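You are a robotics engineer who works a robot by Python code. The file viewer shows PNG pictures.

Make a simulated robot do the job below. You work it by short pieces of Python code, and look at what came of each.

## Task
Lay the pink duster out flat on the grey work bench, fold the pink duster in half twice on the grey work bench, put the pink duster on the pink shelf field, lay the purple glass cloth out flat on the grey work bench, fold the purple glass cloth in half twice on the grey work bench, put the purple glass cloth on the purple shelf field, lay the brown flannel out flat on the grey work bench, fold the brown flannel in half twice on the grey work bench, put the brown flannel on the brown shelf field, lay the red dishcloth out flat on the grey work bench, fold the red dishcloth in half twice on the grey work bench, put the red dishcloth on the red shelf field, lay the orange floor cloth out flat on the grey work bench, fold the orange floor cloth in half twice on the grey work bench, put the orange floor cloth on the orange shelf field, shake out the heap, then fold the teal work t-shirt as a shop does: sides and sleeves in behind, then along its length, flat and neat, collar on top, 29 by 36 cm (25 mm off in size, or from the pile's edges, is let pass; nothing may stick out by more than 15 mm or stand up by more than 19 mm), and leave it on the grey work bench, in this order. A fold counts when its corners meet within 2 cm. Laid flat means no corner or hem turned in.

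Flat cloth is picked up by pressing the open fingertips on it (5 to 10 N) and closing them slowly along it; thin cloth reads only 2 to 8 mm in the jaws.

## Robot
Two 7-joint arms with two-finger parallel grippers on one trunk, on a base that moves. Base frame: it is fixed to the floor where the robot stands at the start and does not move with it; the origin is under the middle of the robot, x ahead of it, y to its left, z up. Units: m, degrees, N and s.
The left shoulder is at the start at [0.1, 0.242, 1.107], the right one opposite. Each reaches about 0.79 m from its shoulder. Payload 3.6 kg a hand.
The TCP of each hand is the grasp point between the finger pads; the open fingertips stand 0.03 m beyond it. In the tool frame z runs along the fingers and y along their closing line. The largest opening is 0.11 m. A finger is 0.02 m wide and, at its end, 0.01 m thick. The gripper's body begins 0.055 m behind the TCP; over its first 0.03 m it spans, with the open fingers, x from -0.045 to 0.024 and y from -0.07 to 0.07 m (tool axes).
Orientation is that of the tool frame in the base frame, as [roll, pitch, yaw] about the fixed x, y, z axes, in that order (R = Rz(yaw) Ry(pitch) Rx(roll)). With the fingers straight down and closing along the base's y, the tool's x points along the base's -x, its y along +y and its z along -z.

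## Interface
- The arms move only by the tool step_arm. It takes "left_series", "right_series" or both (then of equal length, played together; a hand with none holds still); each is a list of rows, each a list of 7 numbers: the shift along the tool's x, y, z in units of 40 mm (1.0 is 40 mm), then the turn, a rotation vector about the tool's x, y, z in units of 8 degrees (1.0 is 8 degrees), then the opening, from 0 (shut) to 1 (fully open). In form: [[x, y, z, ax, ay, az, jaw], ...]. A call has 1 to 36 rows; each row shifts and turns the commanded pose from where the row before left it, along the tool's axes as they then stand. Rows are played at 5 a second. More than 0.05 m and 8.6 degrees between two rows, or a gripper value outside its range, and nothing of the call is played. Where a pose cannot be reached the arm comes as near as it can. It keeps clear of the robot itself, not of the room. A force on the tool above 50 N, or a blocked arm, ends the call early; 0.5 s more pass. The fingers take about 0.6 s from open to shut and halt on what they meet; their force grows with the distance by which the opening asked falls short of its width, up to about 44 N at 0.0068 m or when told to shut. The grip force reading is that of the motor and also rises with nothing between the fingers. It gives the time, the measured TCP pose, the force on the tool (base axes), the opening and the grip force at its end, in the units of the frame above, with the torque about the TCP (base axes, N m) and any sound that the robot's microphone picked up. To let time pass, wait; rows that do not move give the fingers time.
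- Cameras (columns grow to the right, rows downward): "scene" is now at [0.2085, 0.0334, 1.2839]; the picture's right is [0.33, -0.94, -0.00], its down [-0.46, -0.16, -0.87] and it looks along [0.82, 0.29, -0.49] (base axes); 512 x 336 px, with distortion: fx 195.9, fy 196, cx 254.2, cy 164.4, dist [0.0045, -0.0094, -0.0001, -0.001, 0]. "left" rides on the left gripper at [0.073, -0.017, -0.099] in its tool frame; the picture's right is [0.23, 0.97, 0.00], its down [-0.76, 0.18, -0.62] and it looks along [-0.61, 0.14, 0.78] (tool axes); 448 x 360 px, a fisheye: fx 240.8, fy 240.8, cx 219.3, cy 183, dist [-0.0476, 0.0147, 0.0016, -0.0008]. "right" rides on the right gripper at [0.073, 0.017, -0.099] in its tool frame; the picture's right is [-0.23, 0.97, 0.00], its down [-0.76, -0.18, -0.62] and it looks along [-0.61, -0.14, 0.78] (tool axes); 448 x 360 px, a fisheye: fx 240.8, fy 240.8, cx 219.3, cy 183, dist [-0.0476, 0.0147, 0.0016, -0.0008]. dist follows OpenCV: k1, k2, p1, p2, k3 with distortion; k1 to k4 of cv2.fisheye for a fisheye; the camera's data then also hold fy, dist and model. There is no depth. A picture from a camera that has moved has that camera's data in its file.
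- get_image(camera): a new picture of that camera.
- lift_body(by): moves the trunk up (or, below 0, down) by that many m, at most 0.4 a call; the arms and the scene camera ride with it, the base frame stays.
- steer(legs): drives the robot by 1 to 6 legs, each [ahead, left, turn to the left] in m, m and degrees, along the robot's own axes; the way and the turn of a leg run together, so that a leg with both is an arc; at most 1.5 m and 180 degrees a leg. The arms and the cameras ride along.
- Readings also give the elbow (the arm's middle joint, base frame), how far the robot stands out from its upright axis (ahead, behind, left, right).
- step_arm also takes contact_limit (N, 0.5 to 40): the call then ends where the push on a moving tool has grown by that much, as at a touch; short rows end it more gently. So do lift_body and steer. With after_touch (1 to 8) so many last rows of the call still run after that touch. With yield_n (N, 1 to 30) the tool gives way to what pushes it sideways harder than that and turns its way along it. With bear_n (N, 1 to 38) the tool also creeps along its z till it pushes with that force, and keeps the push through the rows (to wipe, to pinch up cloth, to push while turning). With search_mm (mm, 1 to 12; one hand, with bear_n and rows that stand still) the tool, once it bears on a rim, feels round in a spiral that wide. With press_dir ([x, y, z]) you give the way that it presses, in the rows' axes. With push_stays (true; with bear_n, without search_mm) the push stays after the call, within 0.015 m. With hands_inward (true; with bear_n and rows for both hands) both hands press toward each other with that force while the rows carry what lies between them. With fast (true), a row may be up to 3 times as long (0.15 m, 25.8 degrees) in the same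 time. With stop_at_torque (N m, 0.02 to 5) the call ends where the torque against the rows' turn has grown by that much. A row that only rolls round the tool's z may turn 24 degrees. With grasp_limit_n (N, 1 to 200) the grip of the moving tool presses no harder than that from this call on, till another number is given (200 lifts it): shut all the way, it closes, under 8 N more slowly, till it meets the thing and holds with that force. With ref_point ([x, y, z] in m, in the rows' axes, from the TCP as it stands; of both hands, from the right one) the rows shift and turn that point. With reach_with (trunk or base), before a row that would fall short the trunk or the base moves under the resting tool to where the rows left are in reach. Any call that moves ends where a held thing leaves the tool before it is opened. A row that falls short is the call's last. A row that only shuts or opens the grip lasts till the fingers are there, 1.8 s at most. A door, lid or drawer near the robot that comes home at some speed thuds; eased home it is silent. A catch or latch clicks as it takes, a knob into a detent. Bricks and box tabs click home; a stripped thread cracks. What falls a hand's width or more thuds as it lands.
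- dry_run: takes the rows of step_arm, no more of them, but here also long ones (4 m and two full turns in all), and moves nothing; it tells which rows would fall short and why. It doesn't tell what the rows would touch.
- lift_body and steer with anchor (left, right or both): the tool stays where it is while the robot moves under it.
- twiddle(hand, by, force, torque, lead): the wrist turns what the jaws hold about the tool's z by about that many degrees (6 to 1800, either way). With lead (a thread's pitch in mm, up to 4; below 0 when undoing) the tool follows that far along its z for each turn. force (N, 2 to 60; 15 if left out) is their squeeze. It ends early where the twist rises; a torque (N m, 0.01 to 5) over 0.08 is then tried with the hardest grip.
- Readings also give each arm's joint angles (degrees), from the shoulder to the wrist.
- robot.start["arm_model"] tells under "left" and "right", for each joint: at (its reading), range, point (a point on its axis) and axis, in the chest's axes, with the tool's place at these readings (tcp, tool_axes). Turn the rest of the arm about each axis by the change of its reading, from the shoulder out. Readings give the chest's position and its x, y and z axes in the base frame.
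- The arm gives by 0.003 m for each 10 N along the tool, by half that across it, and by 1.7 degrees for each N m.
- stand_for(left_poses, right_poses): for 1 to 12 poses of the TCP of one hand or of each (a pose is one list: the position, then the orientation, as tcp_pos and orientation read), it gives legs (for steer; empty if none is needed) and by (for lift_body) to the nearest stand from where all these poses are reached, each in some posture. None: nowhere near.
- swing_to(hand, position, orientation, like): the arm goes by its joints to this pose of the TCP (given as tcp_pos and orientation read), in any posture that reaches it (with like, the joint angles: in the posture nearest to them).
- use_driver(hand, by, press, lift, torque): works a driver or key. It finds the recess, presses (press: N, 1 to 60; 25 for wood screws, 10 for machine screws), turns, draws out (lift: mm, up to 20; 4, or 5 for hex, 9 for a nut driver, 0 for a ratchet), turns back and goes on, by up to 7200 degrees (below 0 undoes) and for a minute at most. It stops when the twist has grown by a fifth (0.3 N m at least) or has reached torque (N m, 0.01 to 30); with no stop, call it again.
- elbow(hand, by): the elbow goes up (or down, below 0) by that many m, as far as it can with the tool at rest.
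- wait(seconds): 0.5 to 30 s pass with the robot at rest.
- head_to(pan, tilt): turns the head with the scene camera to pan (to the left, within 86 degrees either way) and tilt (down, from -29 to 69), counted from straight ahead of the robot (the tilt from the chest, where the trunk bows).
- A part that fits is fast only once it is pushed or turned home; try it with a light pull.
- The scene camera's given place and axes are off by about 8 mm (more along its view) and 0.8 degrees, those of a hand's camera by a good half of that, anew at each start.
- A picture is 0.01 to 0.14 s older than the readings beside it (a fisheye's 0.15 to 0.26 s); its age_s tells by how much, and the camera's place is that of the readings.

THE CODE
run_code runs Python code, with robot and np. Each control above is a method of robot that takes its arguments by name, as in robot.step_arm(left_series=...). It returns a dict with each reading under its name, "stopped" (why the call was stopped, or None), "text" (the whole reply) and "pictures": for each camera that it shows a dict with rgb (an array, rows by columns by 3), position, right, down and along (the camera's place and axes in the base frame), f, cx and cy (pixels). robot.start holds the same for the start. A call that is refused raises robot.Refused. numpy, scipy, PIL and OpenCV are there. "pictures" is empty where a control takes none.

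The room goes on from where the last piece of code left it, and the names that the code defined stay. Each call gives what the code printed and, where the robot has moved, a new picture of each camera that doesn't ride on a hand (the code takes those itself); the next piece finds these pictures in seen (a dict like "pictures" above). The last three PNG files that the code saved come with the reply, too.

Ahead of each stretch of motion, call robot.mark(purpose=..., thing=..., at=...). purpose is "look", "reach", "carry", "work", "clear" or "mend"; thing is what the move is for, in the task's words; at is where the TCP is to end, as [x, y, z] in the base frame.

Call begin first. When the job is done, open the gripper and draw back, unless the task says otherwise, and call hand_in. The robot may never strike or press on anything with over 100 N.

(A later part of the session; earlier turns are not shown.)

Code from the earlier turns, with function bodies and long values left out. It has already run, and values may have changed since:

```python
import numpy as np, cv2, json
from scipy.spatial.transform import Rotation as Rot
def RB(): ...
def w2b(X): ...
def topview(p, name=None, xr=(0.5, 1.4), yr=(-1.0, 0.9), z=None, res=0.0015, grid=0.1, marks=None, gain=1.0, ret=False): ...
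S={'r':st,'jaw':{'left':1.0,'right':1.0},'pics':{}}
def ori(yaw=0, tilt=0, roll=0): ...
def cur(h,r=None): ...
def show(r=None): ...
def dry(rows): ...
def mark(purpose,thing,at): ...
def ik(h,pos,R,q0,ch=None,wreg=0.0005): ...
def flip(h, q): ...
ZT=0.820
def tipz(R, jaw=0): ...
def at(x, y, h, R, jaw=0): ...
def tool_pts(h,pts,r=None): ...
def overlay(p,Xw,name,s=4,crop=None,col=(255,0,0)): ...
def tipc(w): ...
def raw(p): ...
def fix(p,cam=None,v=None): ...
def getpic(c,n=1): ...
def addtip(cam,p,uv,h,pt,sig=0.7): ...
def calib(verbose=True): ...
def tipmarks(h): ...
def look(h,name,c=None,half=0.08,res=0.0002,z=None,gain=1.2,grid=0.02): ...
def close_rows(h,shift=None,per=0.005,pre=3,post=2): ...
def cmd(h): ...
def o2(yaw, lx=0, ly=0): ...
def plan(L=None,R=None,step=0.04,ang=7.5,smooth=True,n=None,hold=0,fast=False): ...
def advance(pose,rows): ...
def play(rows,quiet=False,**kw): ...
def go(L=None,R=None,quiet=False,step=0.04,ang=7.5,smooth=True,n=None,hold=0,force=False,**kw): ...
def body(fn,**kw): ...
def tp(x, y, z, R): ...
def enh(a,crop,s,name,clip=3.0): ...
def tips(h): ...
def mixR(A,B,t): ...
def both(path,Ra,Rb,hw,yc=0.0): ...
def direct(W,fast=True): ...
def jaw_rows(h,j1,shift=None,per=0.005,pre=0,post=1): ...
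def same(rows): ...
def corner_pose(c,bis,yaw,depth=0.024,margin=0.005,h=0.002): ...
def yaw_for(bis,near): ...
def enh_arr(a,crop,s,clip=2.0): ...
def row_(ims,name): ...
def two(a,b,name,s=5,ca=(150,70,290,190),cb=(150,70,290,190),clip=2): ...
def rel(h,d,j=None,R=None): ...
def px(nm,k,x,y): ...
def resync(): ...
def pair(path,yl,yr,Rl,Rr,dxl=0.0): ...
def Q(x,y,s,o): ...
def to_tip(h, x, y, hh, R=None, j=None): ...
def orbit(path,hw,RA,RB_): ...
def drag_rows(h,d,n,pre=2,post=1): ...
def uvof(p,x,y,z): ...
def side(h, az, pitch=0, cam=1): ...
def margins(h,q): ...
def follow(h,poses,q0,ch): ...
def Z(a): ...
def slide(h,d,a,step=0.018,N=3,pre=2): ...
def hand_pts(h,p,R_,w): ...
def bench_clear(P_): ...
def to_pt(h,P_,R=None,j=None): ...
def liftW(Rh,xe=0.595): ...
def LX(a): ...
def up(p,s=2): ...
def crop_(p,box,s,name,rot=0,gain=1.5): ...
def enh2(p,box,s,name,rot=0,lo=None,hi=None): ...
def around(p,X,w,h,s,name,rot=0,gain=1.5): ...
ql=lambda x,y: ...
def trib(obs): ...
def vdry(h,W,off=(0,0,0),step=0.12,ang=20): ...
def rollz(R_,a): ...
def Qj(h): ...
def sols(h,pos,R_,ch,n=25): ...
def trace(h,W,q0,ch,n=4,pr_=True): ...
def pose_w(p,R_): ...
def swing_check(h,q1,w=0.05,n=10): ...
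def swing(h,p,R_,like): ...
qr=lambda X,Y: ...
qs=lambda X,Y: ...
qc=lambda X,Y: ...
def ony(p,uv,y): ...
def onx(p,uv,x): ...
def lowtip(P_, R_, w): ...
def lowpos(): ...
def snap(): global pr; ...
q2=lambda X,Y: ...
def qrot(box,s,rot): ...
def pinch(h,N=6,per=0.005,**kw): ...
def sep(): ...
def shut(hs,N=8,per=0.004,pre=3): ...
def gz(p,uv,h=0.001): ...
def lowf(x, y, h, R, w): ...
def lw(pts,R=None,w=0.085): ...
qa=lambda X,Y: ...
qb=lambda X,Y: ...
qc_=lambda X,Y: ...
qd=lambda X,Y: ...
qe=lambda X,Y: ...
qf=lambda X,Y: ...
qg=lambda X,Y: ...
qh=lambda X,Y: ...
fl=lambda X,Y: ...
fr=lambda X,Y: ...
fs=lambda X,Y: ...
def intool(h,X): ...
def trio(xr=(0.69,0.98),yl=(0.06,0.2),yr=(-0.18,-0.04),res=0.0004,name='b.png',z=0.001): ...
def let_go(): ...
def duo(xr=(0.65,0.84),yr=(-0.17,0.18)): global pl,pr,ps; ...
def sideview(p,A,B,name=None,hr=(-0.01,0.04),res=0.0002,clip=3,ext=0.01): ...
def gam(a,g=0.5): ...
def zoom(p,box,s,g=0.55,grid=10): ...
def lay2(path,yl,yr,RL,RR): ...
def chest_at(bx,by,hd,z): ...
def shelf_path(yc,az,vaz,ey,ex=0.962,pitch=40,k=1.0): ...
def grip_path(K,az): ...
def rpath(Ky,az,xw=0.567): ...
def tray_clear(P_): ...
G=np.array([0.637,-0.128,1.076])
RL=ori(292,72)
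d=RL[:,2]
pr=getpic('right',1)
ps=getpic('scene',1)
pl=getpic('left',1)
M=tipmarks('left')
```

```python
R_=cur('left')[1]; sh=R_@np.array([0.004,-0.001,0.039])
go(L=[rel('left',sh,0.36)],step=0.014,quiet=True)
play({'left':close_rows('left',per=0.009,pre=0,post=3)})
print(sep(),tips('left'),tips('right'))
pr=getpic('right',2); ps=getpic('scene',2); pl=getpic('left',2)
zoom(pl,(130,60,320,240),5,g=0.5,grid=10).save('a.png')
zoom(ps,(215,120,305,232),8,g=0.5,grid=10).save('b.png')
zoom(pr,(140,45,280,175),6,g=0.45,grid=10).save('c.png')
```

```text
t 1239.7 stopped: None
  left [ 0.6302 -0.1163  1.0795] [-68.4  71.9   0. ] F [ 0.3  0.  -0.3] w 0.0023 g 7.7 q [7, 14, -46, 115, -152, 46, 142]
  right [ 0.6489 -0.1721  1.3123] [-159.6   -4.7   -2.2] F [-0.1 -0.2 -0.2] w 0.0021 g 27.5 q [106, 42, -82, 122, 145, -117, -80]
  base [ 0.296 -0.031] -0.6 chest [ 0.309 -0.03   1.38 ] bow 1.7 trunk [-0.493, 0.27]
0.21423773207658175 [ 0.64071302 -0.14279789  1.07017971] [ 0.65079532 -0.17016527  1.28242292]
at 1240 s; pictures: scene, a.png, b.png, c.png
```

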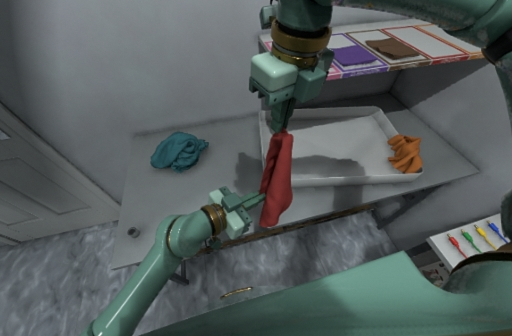

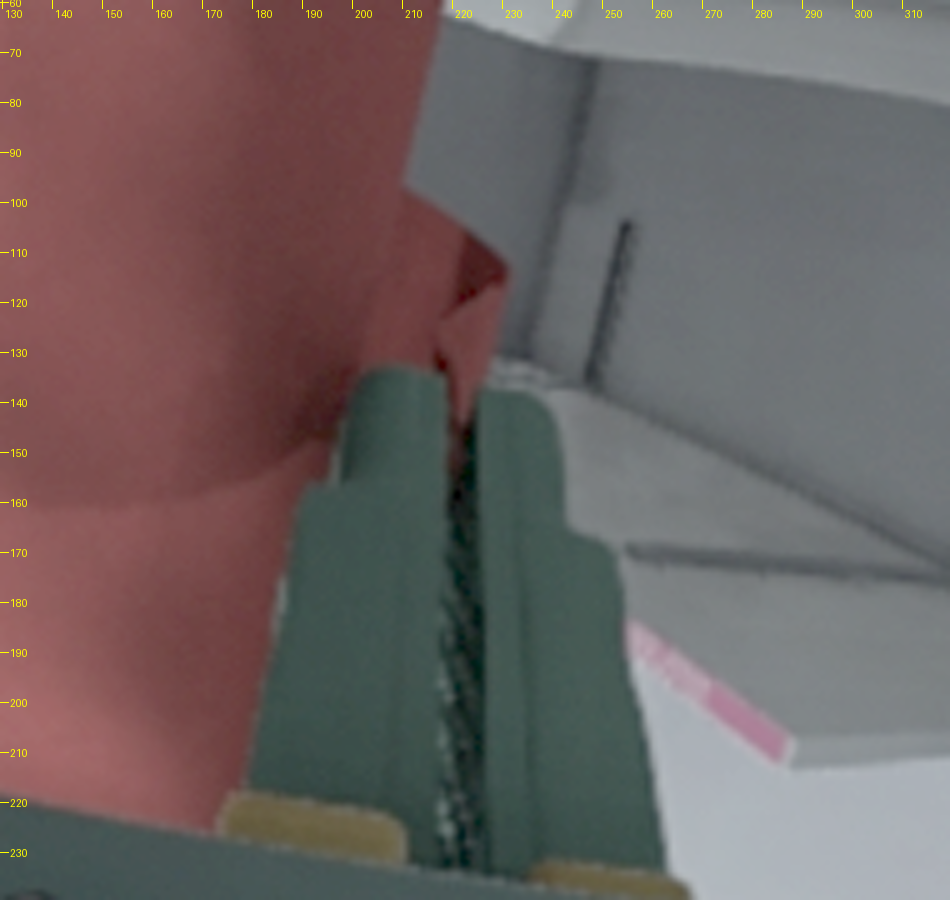

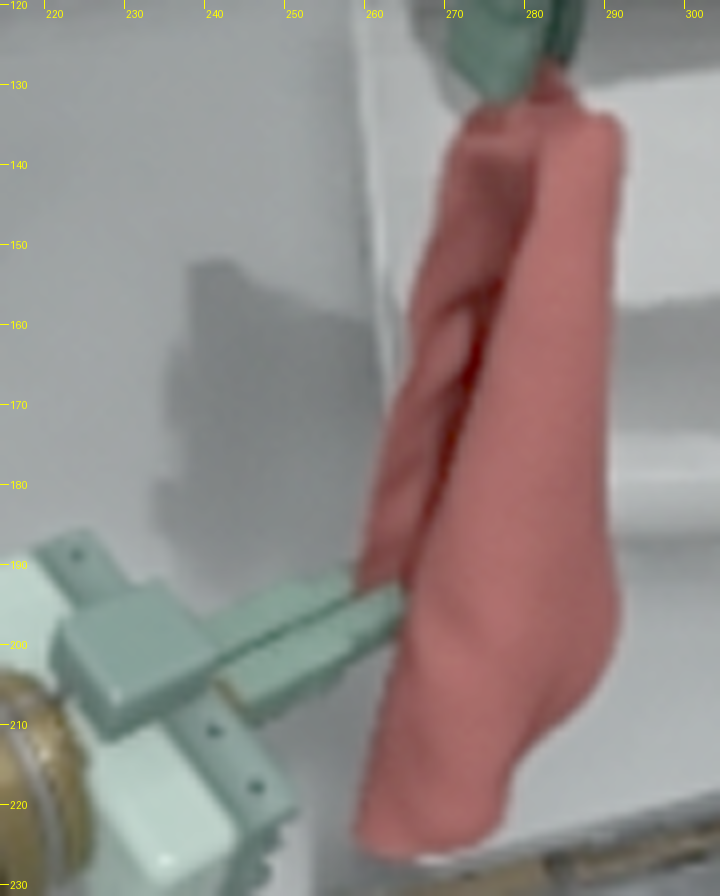

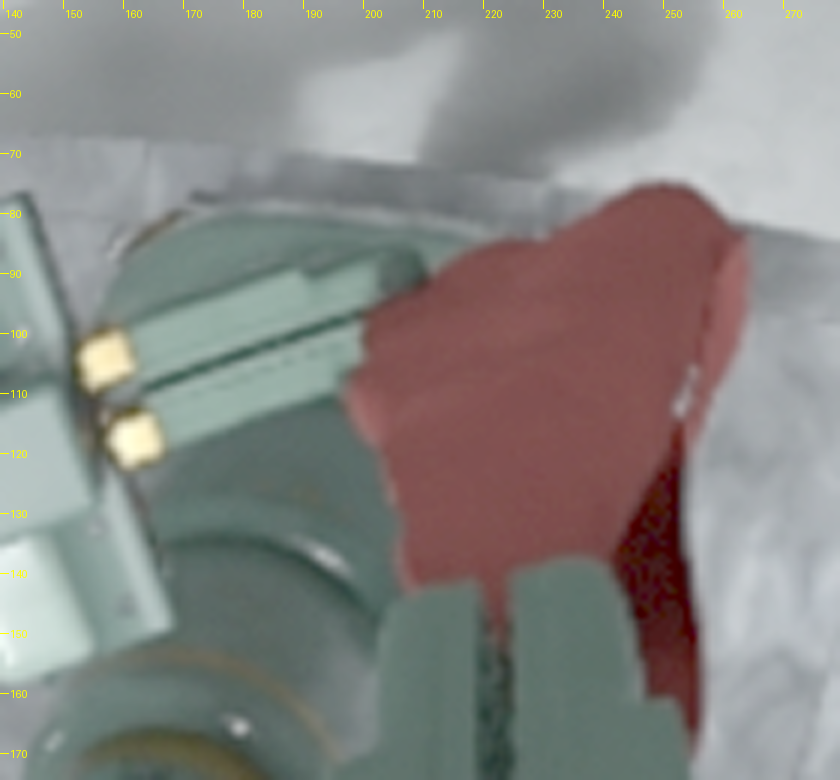

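```python
print(robot.start['arm_model']['right']['range'])
RlH=o2(270,-8,-8); RrH=o2(186,-8,8); RlE=o2(292,0,-10); RrE=o2(180,0,6); hw=0.11; YC=0.014
q0=S['r']['right_joint angles']
chH=(w2b(S['r']['chest position']),RB().T@np.array(S['r']['chest axes']).T)
o=trace('right',[(cur('right')[0],cur('right')[1]),(tp(0.61,YC-hw,1.17,RrH),RrH)],q0,chH)
chL=(np.array([0.348,-0.031,1.2]),Rot.from_euler('y',7.8,degrees=True).as_matrix())
Wd=both([(0.602,0.17,0),(0.606,0.16,0),(0.628,0.145,0),(0.67,0.125,0.1),(0.76,0.075,0.4),(0.845,0.032,.8),(0.895,0.012,1)],(RlH,RrH),(RlE,RrE),hw,YC)
o=trace('right',Wd['R'],o[-1][0],chL)
```

```text
[[-66.0, 170.0], [-23.0, 147.0], [-147.0, 147.0], [2.0, 144.0], [-164.0, 164.0], [-164.0, 164.0], [-172.0, 172.0]]
   [ 106   42  -81  121  145 -117  -80] e 0.000 elbow [ 0.57 -0.46  1.45]
   [  90   32  -87  121  130 -102  -66] e 0.000 elbow [ 0.61 -0.41  1.37]
   [  96   32  -87  131  129 -101  -57] e 0.000 elbow [ 0.65 -0.42  1.19]
   [  95   32  -87  130  127 -101  -57] e 0.000 elbow [ 0.65 -0.42  1.18]
   [  92   32  -87  126  125 -101  -62] e 0.000 elbow [ 0.64 -0.42  1.17]
   [  89   31  -87  117  122 -102  -69] e 0.000 elbow [ 0.65 -0.41  1.16]
   [  83   26  -85   96  115 -101  -83] e 0.000 elbow [ 0.65 -0.38  1.12]
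   [ 79  17 -83  71 107 -98 -98] e 0.000 elbow [ 0.66 -0.34  1.1 ]
   [  78    8  -81   50  104  -94 -111] e 0.000 elbow [ 0.66 -0.29  1.1 ]
at 1240 s; pictures: none, as the robot has not moved
```

```python
RlH=o2(270,-8,-8); RrH=o2(186,-8,8)
C0=(tips('left')+tips('right'))/2; d0=(tips('left')-tips('right')); d0/=np.linalg.norm(d0)
Lw=[];Rw=[]
for t in(0.25,0.5,0.75,1.0):
    c=C0*(1-t)+np.array([0.603,0.014,1.185])*t
    a=t*np.pi/2; d=d0*np.cos(a)+np.array([0,1,0])*np.sin(a); d*=0.105/np.linalg.norm(d)
    Rl_=mixR(cmd('left')[1],RlH,t); Rr_=mixR(cmd('right')[1],RrH,t)
    Lw.append((tp(*(c+d),Rl_),Rl_,0)); Rw.append((tp(*(c-d),Rr_),Rr_,0))
mark('carry','red dishcloth',[0.9,-0.10,0.86])
go(L=Lw,R=Rw,step=0.03,hold=3); body('head_to',pan=5,tilt=45)
pr=getpic('right',1); ps=getpic('scene',1); pl=getpic('left',1)
zoom(pl,(100,20,360,240),4,g=0.5,grid=20).save('a.png')
zoom(ps,(150,110,380,336),4,g=0.5,grid=20).save('b.png')
zoom(pr,(60,20,320,240),4,g=0.45,grid=20).save('c.png')
```

```text
t 1242.6 stopped: None
  left [0.6078 0.1212 1.2139] [-89.4   8.   -7.8] F [ 0.6 -0.5  0.2] w 0.0023 g 7.8 q [69, 44, -60, 130, -132, 131, 126]
  right [ 0.6078 -0.0942  1.2156] [-173.2    7.    -8.9] F [-0.5  0.   1.3] w 0.0021 g 28.0 q [93, 31, -87, 122, 132, -101, -64]
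  base [ 0.296 -0.031] -0.6 chest [ 0.309 -0.03   1.38 ] bow 1.7 trunk [-0.493, 0.27]
at 1244 s; pictures: scene, a.png, b.png, c.png
```

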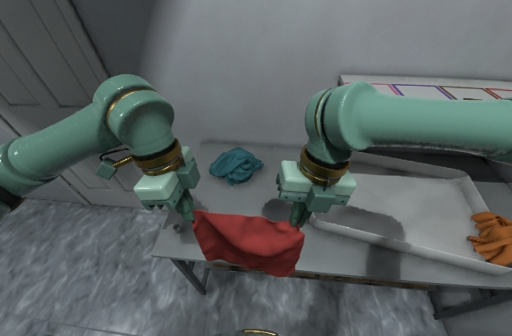

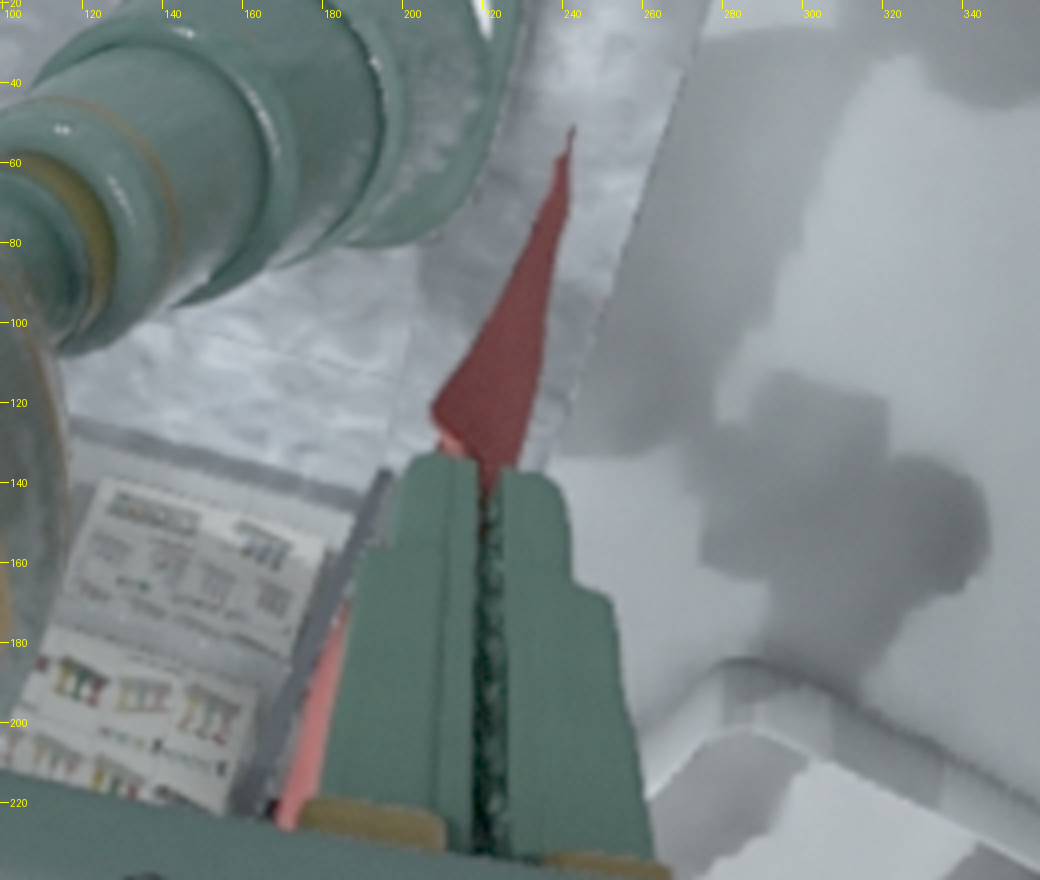

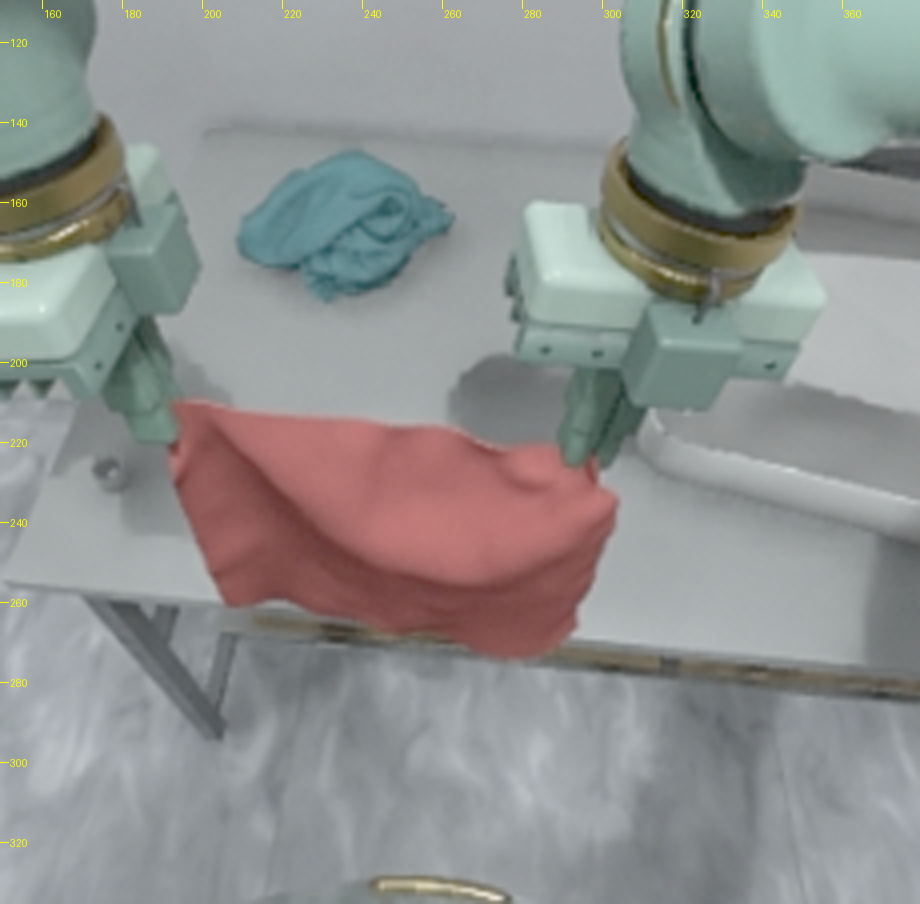

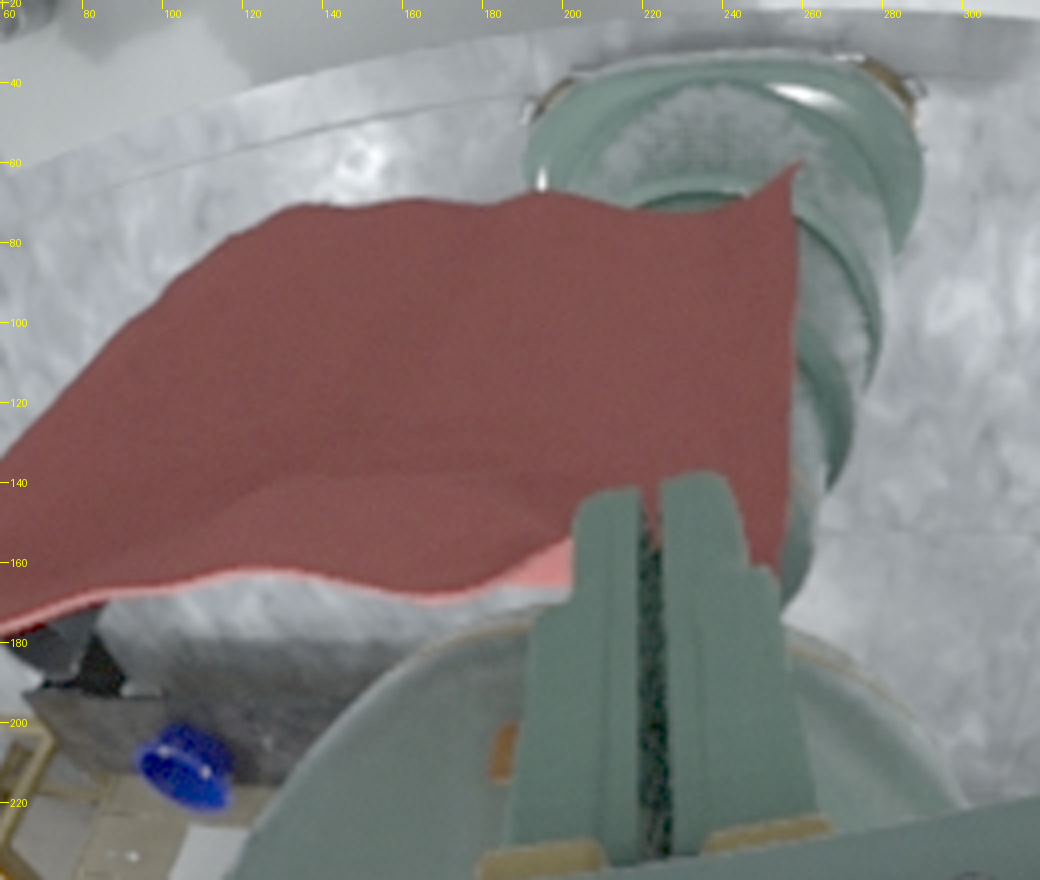

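```python
hw=0.109; YC=0.0135
body('lift_body',by=-0.18)
RlE=o2(292,0,-10); RrE=o2(180,0,5)
Wd=both([(0.606,0.165,0),(0.628,0.147,0),(0.67,0.125,0.1),(0.76,0.075,0.4),(0.845,0.032,.8),(0.895,0.012,1)],(RlH,RrH),(RlE,RrE),hw,YC)
Wd['R'][-1]=(tp(0.915,YC-hw,ZT+0.008,RrE),RrE,0); Wd['R'][-2]=(Wd['R'][-2][0]+np.array([0.016,0,-0.002]),*Wd['R'][-2][1:]); Wd['R'][-3]=(Wd['R'][-3][0]+np.array([0.009,0,0]),*Wd['R'][-3][1:])
mark('carry','red dishcloth',Wd['R'][-1][0])
go(**Wd,step=0.028,hold=2,grasp_limit_n=200)
pr=getpic('right',3); ps=getpic('scene',3); pl=getpic('left',3)
zoom(pl,(60,20,360,240),3.5,g=0.5,grid=20).save('a.png')
topview(ps,'b.png',xr=(0.6,0.98),yr=(-0.2,0.2),res=0.0004,grid=0.02,gain=1.5,z=ZT+0.002)
zoom(pr,(60,60,340,260),3.6,g=0.45,grid=20).save('c.png')
```

```text
t 1251.8 stopped: None
  left [0.8948 0.1246 0.8623] [-68.    9.3  -3.7] F [ 0.  -1.2  0.5] w 0.0023 g 8.0 q [72, 22, -68, 60, -138, 99, 115]
  right [ 0.9156 -0.0972  0.8554] [179.9  -0.2  -5.3] F [ 0.4 -0.  -0.1] w 0.0021 g 27.4 q [80, 0, -82, 34, 105, -91, -120]
  base [ 0.296 -0.031] -0.6 chest [ 0.349 -0.031  1.2  ] bow 7.8 trunk [-0.313, 0.45]
at 1252 s; pictures: scene, a.png, b.png, c.png
```

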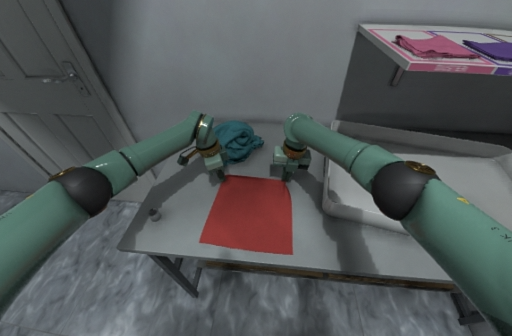

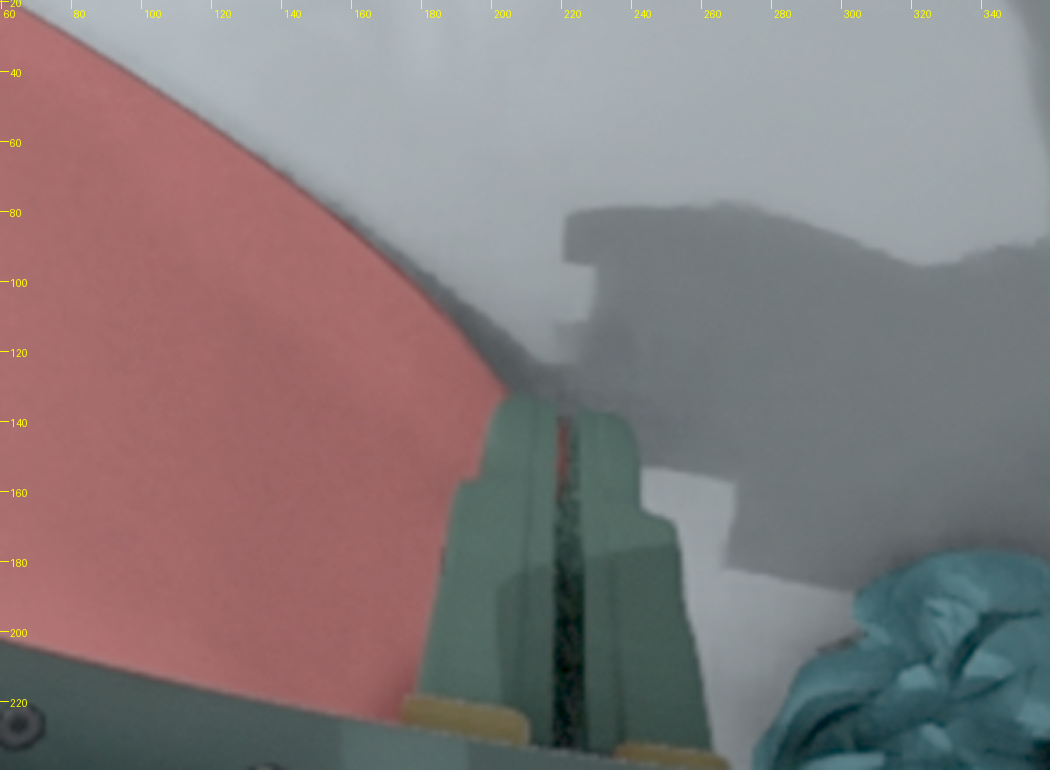

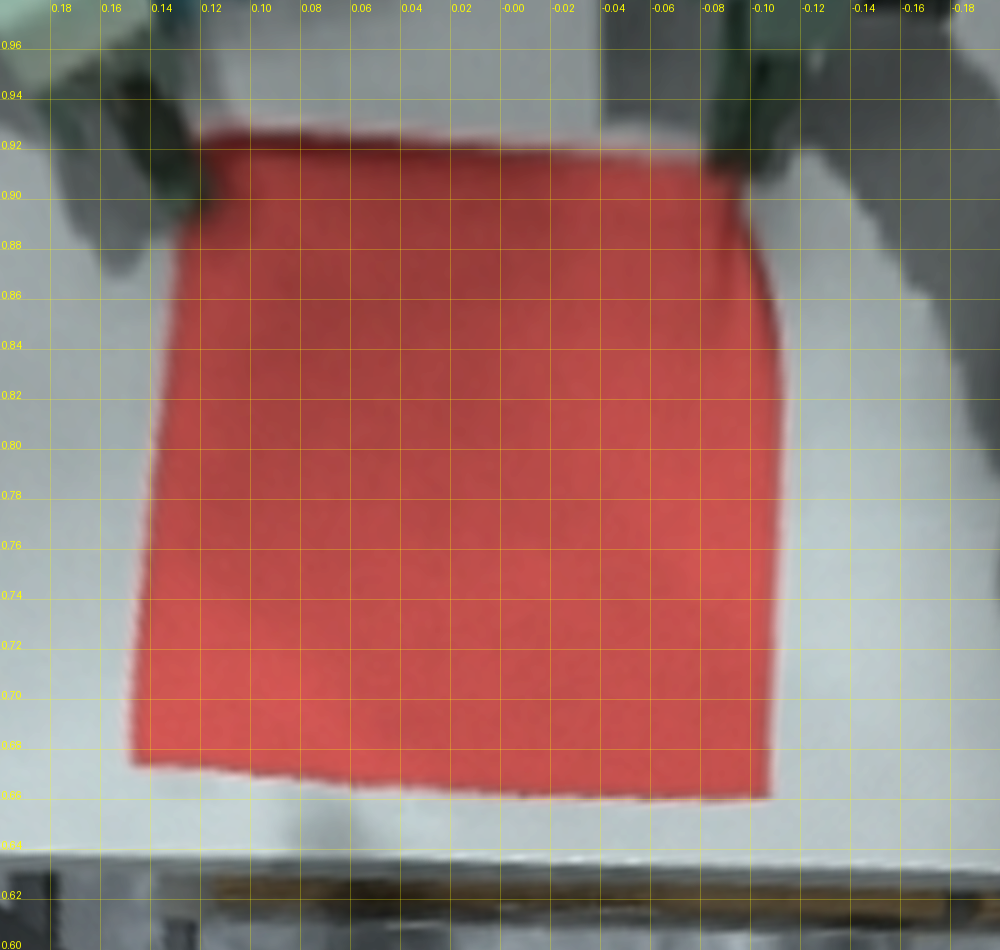

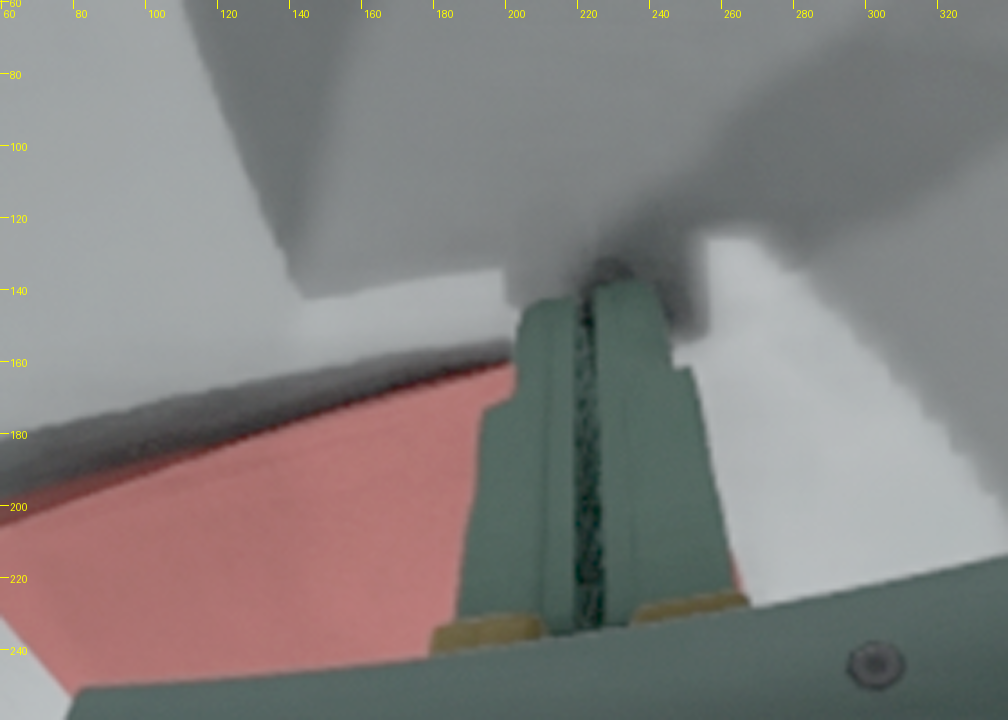

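```python
mark('clear','red dishcloth',[0.86,-0.12,0.91])
go(L=[rel('left',[0.002,0,-0.002],0.14)],R=[rel('right',[0,0,-0.0015],0.0,R=o2(180,0,1))],hold=1,quiet=True)
go(L=[rel('left',[0.032,0.008,-0.002],0.14)],R=[rel('right',[0.0,-0.016,-0.0005],0.32)],step=0.008,hold=1,quiet=True)
tl_,tr_=tips('left'),tips('right'); print(tl_,tr_); show()
Rq=o2(150,0,0)
go(L=[rel('left',[0.005,0.006,0.022],0.2),(at(0.87,0.165,0.055,o2(278)),o2(278),0.33)],R=[rel('right',[0,-0.003,0.025],0.33),(at(0.875,-0.115,0.055,Rq),Rq,0.33)],step=0.025,hold=1)
pr=getpic('right',3); ps=getpic('scene',3); pl=getpic('left',3)
trio(xr=(0.64,0.96),yl=(0.06,0.2),yr=(-0.18,-0.04),name='a.png')
zoom(pr,(60,20,340,260),3.6,g=0.45,grid=20).save('c.png')
```

```text
[0.92971    0.12838688 0.82826982] [ 0.91473265 -0.11225708  0.82300571]
t 1253.9 stopped: None
  left [0.9296 0.1337 0.8578] [-68.1   9.5  -3.6] F [-0.5 -0.1 -0.1] w 0.0148 g 0.1 q [75, 14, -67, 42, -136, 96, 106]
  right [ 0.9145 -0.1128  0.853 ] [180.   -0.5  -1. ] F [-0.2  1.   0.1] w 0.0349 g 0.0 q [80, 1, -84, 35, 103, -94, -118]
  base [ 0.296 -0.031] -0.6 chest [ 0.349 -0.031  1.2  ] bow 7.9 trunk [-0.313, 0.45]
t 1256.7 stopped: None
  left [0.8706 0.163  0.9058] [-82.   -0.    0.2] F [0.  0.5 0.3] w 0.0359 g 0.1 q [79, 30, -77, 75, -141, 108, 107]
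  right [ 0.8745 -0.1139  0.9035] [150.2  -0.   -0.2] F [-0.5  0.4  0.4] w 0.0358 g 0.0 q [86, 13, -90, 63, 111, -100, -69]
  base [ 0.296 -0.031] -0.6 chest [ 0.349 -0.031  1.199] bow 7.9 trunk [-0.313, 0.45]
at 1257 s; pictures: scene, a.png, c.png
```

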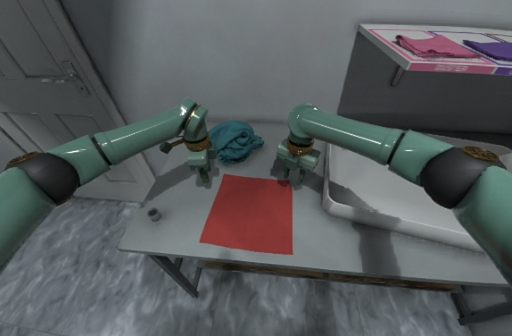

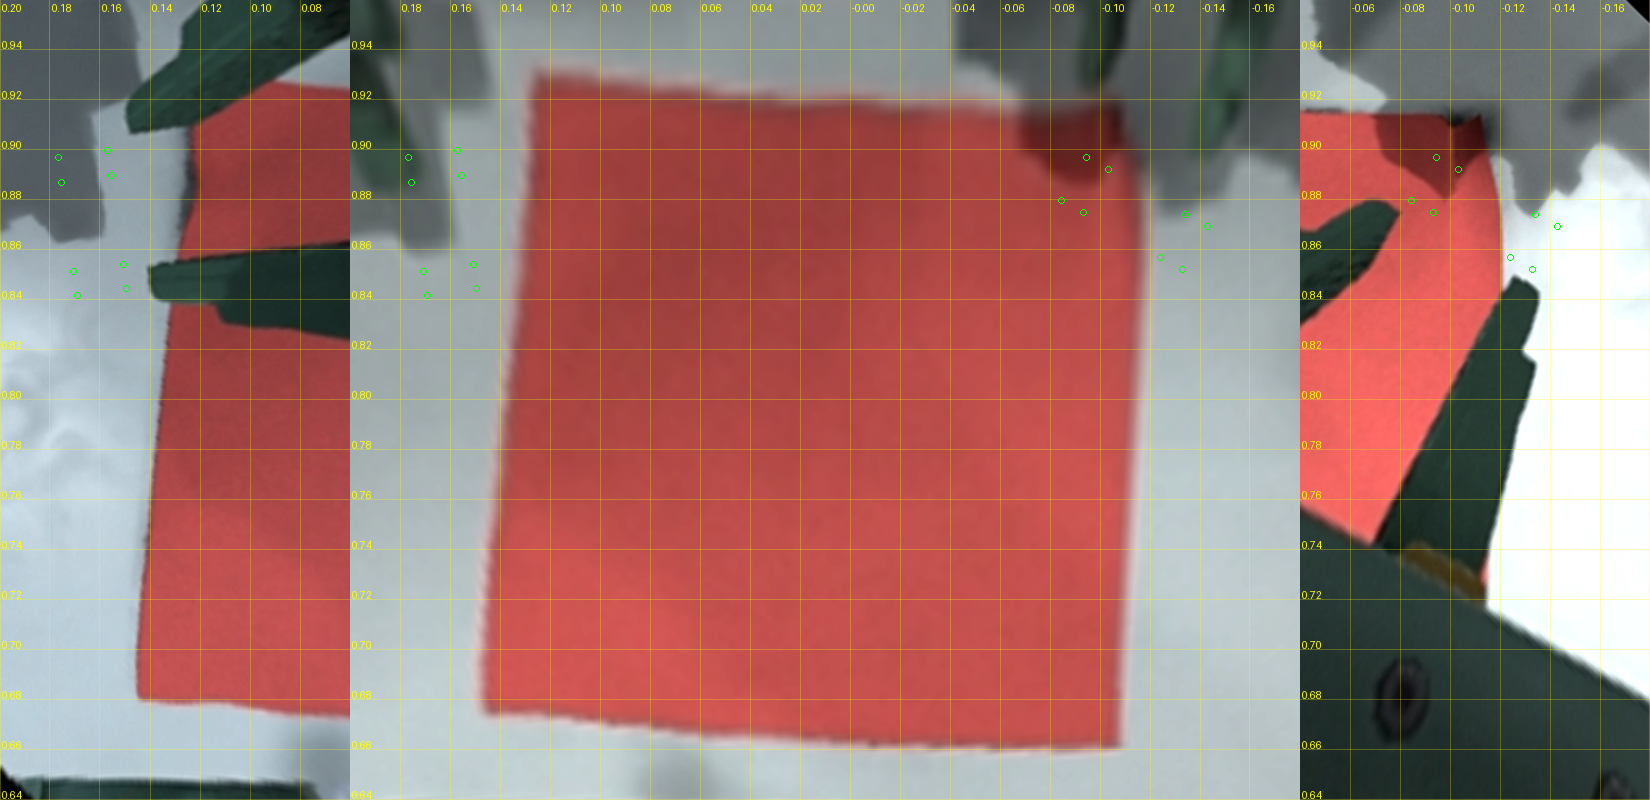

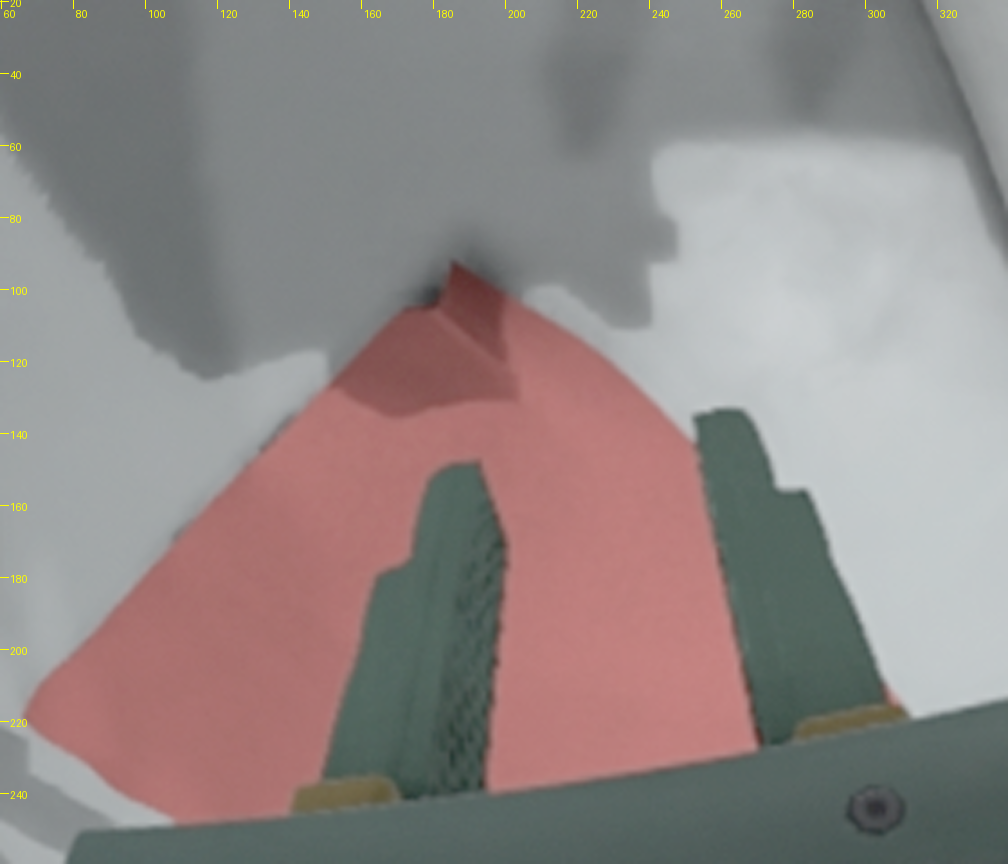

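```python
Rq=o2(165); j=0.33; off=Rq[:2,1]*(0.018+0.005); off=off if off[1]>0 else -off; print(off)
mark('work','red dishcloth',at(0.903-off[0],-0.109-off[1],0.002,Rq,j))
go(R=[to_tip('right',0.902-off[0],-0.097-off[1],0.026,Rq,j),to_tip('right',0.903-off[0],-0.100-off[1],0.014,Rq,j),to_tip('right',0.903-off[0],-0.110-off[1],0.002,Rq,j)],step=0.012,quiet=True)
play({'right':[[0,0,0,0,0,0,j]]*4},bear_n=5)
Rr=o2(88); Rl=o2(266); J=0.036/0.11
mark('reach','red dishcloth',at(0.787,-0.113,0.002,Rr))
go(R=[to_tip('right',0.90-off[0],-0.111-off[1],0.02,Rq,j),(at(0.85,-0.125,0.045,o2(130)),o2(130),J),(at(0.79,-0.114,0.03,Rr),Rr,J)],L=[(at(0.86,0.16,0.05,o2(276)),o2(276),J),(at(0.83,0.145,0.04,o2(270)),o2(270),J),(at(0.803,0.134,0.03,Rl),Rl,J)],step=0.03,hold=1)
pr=getpic('right',3); ps=getpic('scene',3); pl=getpic('left',3)
trio(xr=(0.64,0.96),yl=(0.06,0.2),yr=(-0.18,-0.04),name='a.png')
zoom(pr,(20,40,448,260),2.5,g=0.45,grid=20).save('c.png'); zoom(pl,(0,40,430,260),2.5,g=0.45,grid=20).save('b.png')
```

```text
[0.00595284 0.02221629]
t 1259.3 stopped: None
  left [0.8704 0.163  0.9059] [-82.   -0.    0.3] F [-0.2  0.2  0.2] w 0.0359 g 0.0 q [79, 30, -77, 75, -141, 108, 107]
  right [ 0.8986 -0.1316  0.8508] [ 1.652e+02 -1.000e-01 -3.000e-01] F [-0.7 -1.   5.1] w 0.0358 g 0.0 q [80, 9, -86, 49, 104, -94, -96]
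  base [ 0.296 -0.031] -0.6 chest [ 0.348 -0.031  1.199] bow 7.8 trunk [-0.313, 0.45]
t 1262.1 stopped: None
  left [0.8034 0.1324 0.8802] [-93.8  -0.1   0.2] F [ 0.4 -0.   0.2] w 0.0359 g 0.1 q [74, 34, -79, 92, -144, 106, 110]
  right [ 0.7884 -0.1133  0.878 ] [87.7 -0.3 -0. ] F [-0.1 -0.9  0.2] w 0.0358 g 0.1 q [88, 22, -100, 89, 108, -92, 8]
  base [ 0.296 -0.031] -0.6 chest [ 0.349 -0.031  1.2  ] bow 7.8 trunk [-0.313, 0.45]
at 1262 s; pictures: scene, a.png, c.png, b.png
```

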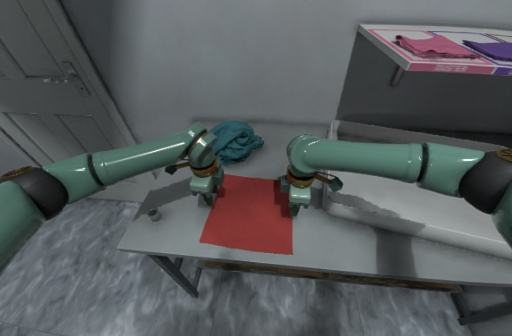

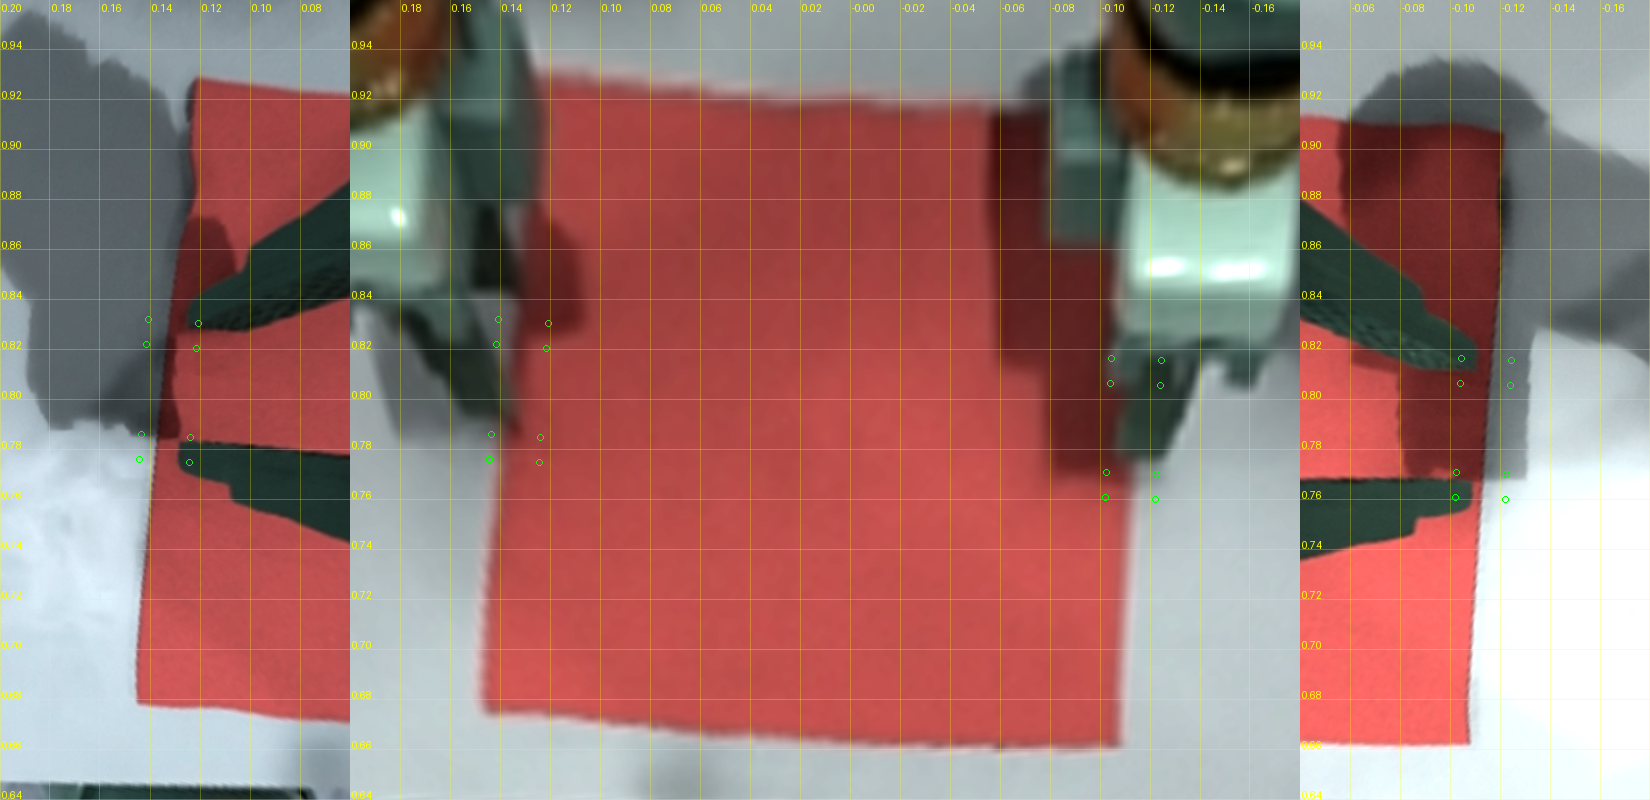

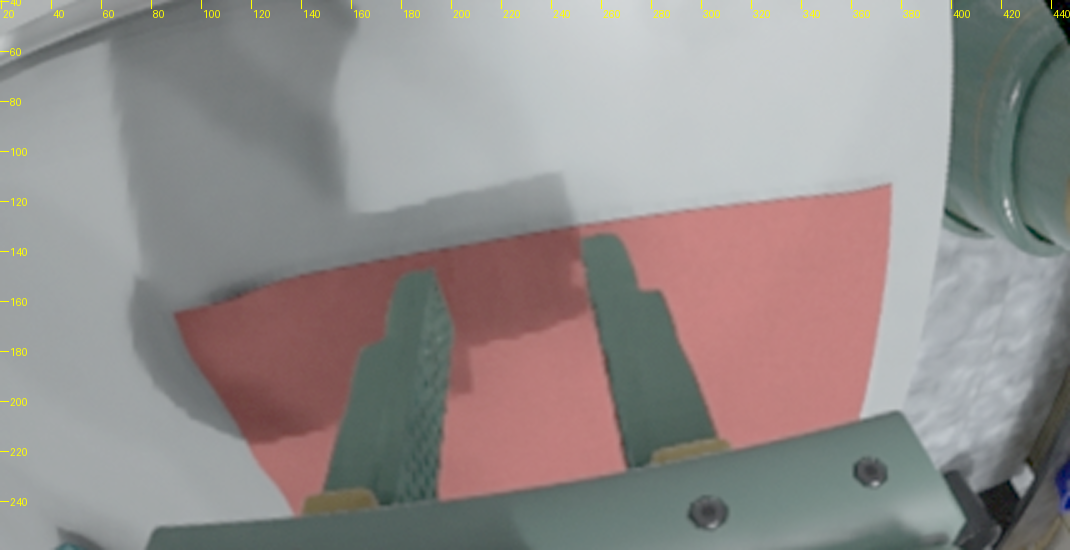

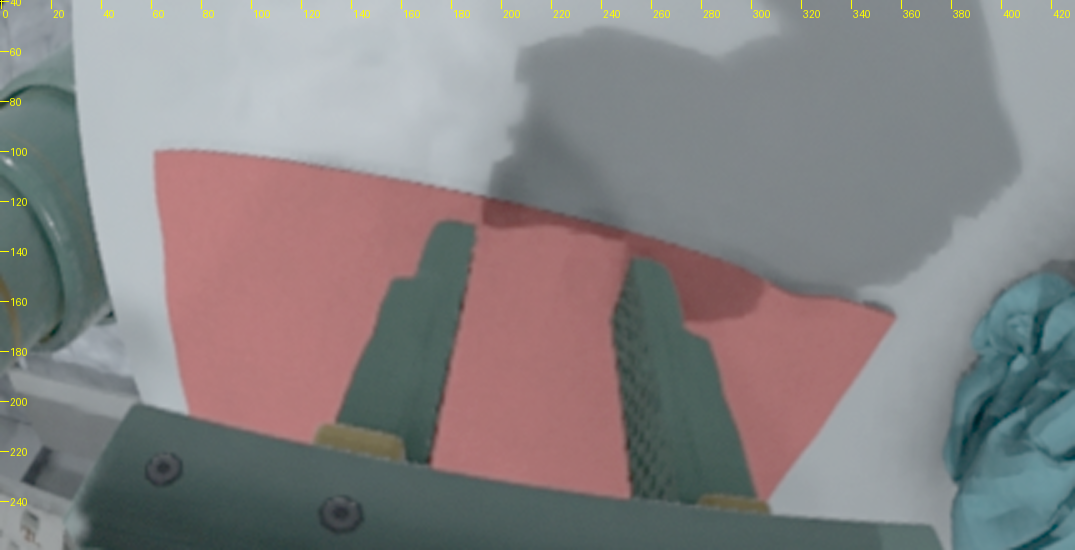

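```python
Rl=o2(265); Rr=o2(87); J=0.042/0.11
mark('work','red dishcloth',at(0.786,-0.1105,0.001,Rr))
go(L=[to_tip('left',0.803,0.1305,0.012,Rl,J),to_tip('left',0.803,0.1305,0.002,Rl,J)],R=[to_tip('right',0.786,-0.1105,0.012,Rr,J),to_tip('right',0.786,-0.1105,0.002,Rr,J)],step=0.015,hold=1,quiet=True)
r=shut(['left','right'],N=6,per=0.0035,pre=4)
pr=getpic('right',3); ps=getpic('scene',3); pl=getpic('left',3)
trio(xr=(0.64,0.96),yl=(0.06,0.2),yr=(-0.18,-0.04),name='a.png')
zoom(pr,(70,90,390,260),3.4,g=0.45,grid=20).save('c.png'); zoom(pl,(60,90,380,260),3.4,g=0.45,grid=20).save('b.png')
```

```text
t 1266.9 stopped: None
  left [0.8035 0.1303 0.8517] [-95.1   0.2   0.3] F [-0.   0.6  7.2] w 0.0022 g 35.4 q [71, 33, -80, 89, -144, 102, 109]
  right [ 0.7865 -0.1106  0.8516] [86.8  0.1 -0.2] F [0.8 0.1 6.5] w 0.0021 g 33.4 q [84, 21, -100, 87, 104, -89, 8]
  base [ 0.296 -0.031] -0.6 chest [ 0.348 -0.031  1.199] bow 7.8 trunk [-0.313, 0.45]
at 1267 s; pictures: scene, a.png, c.png, b.png
```

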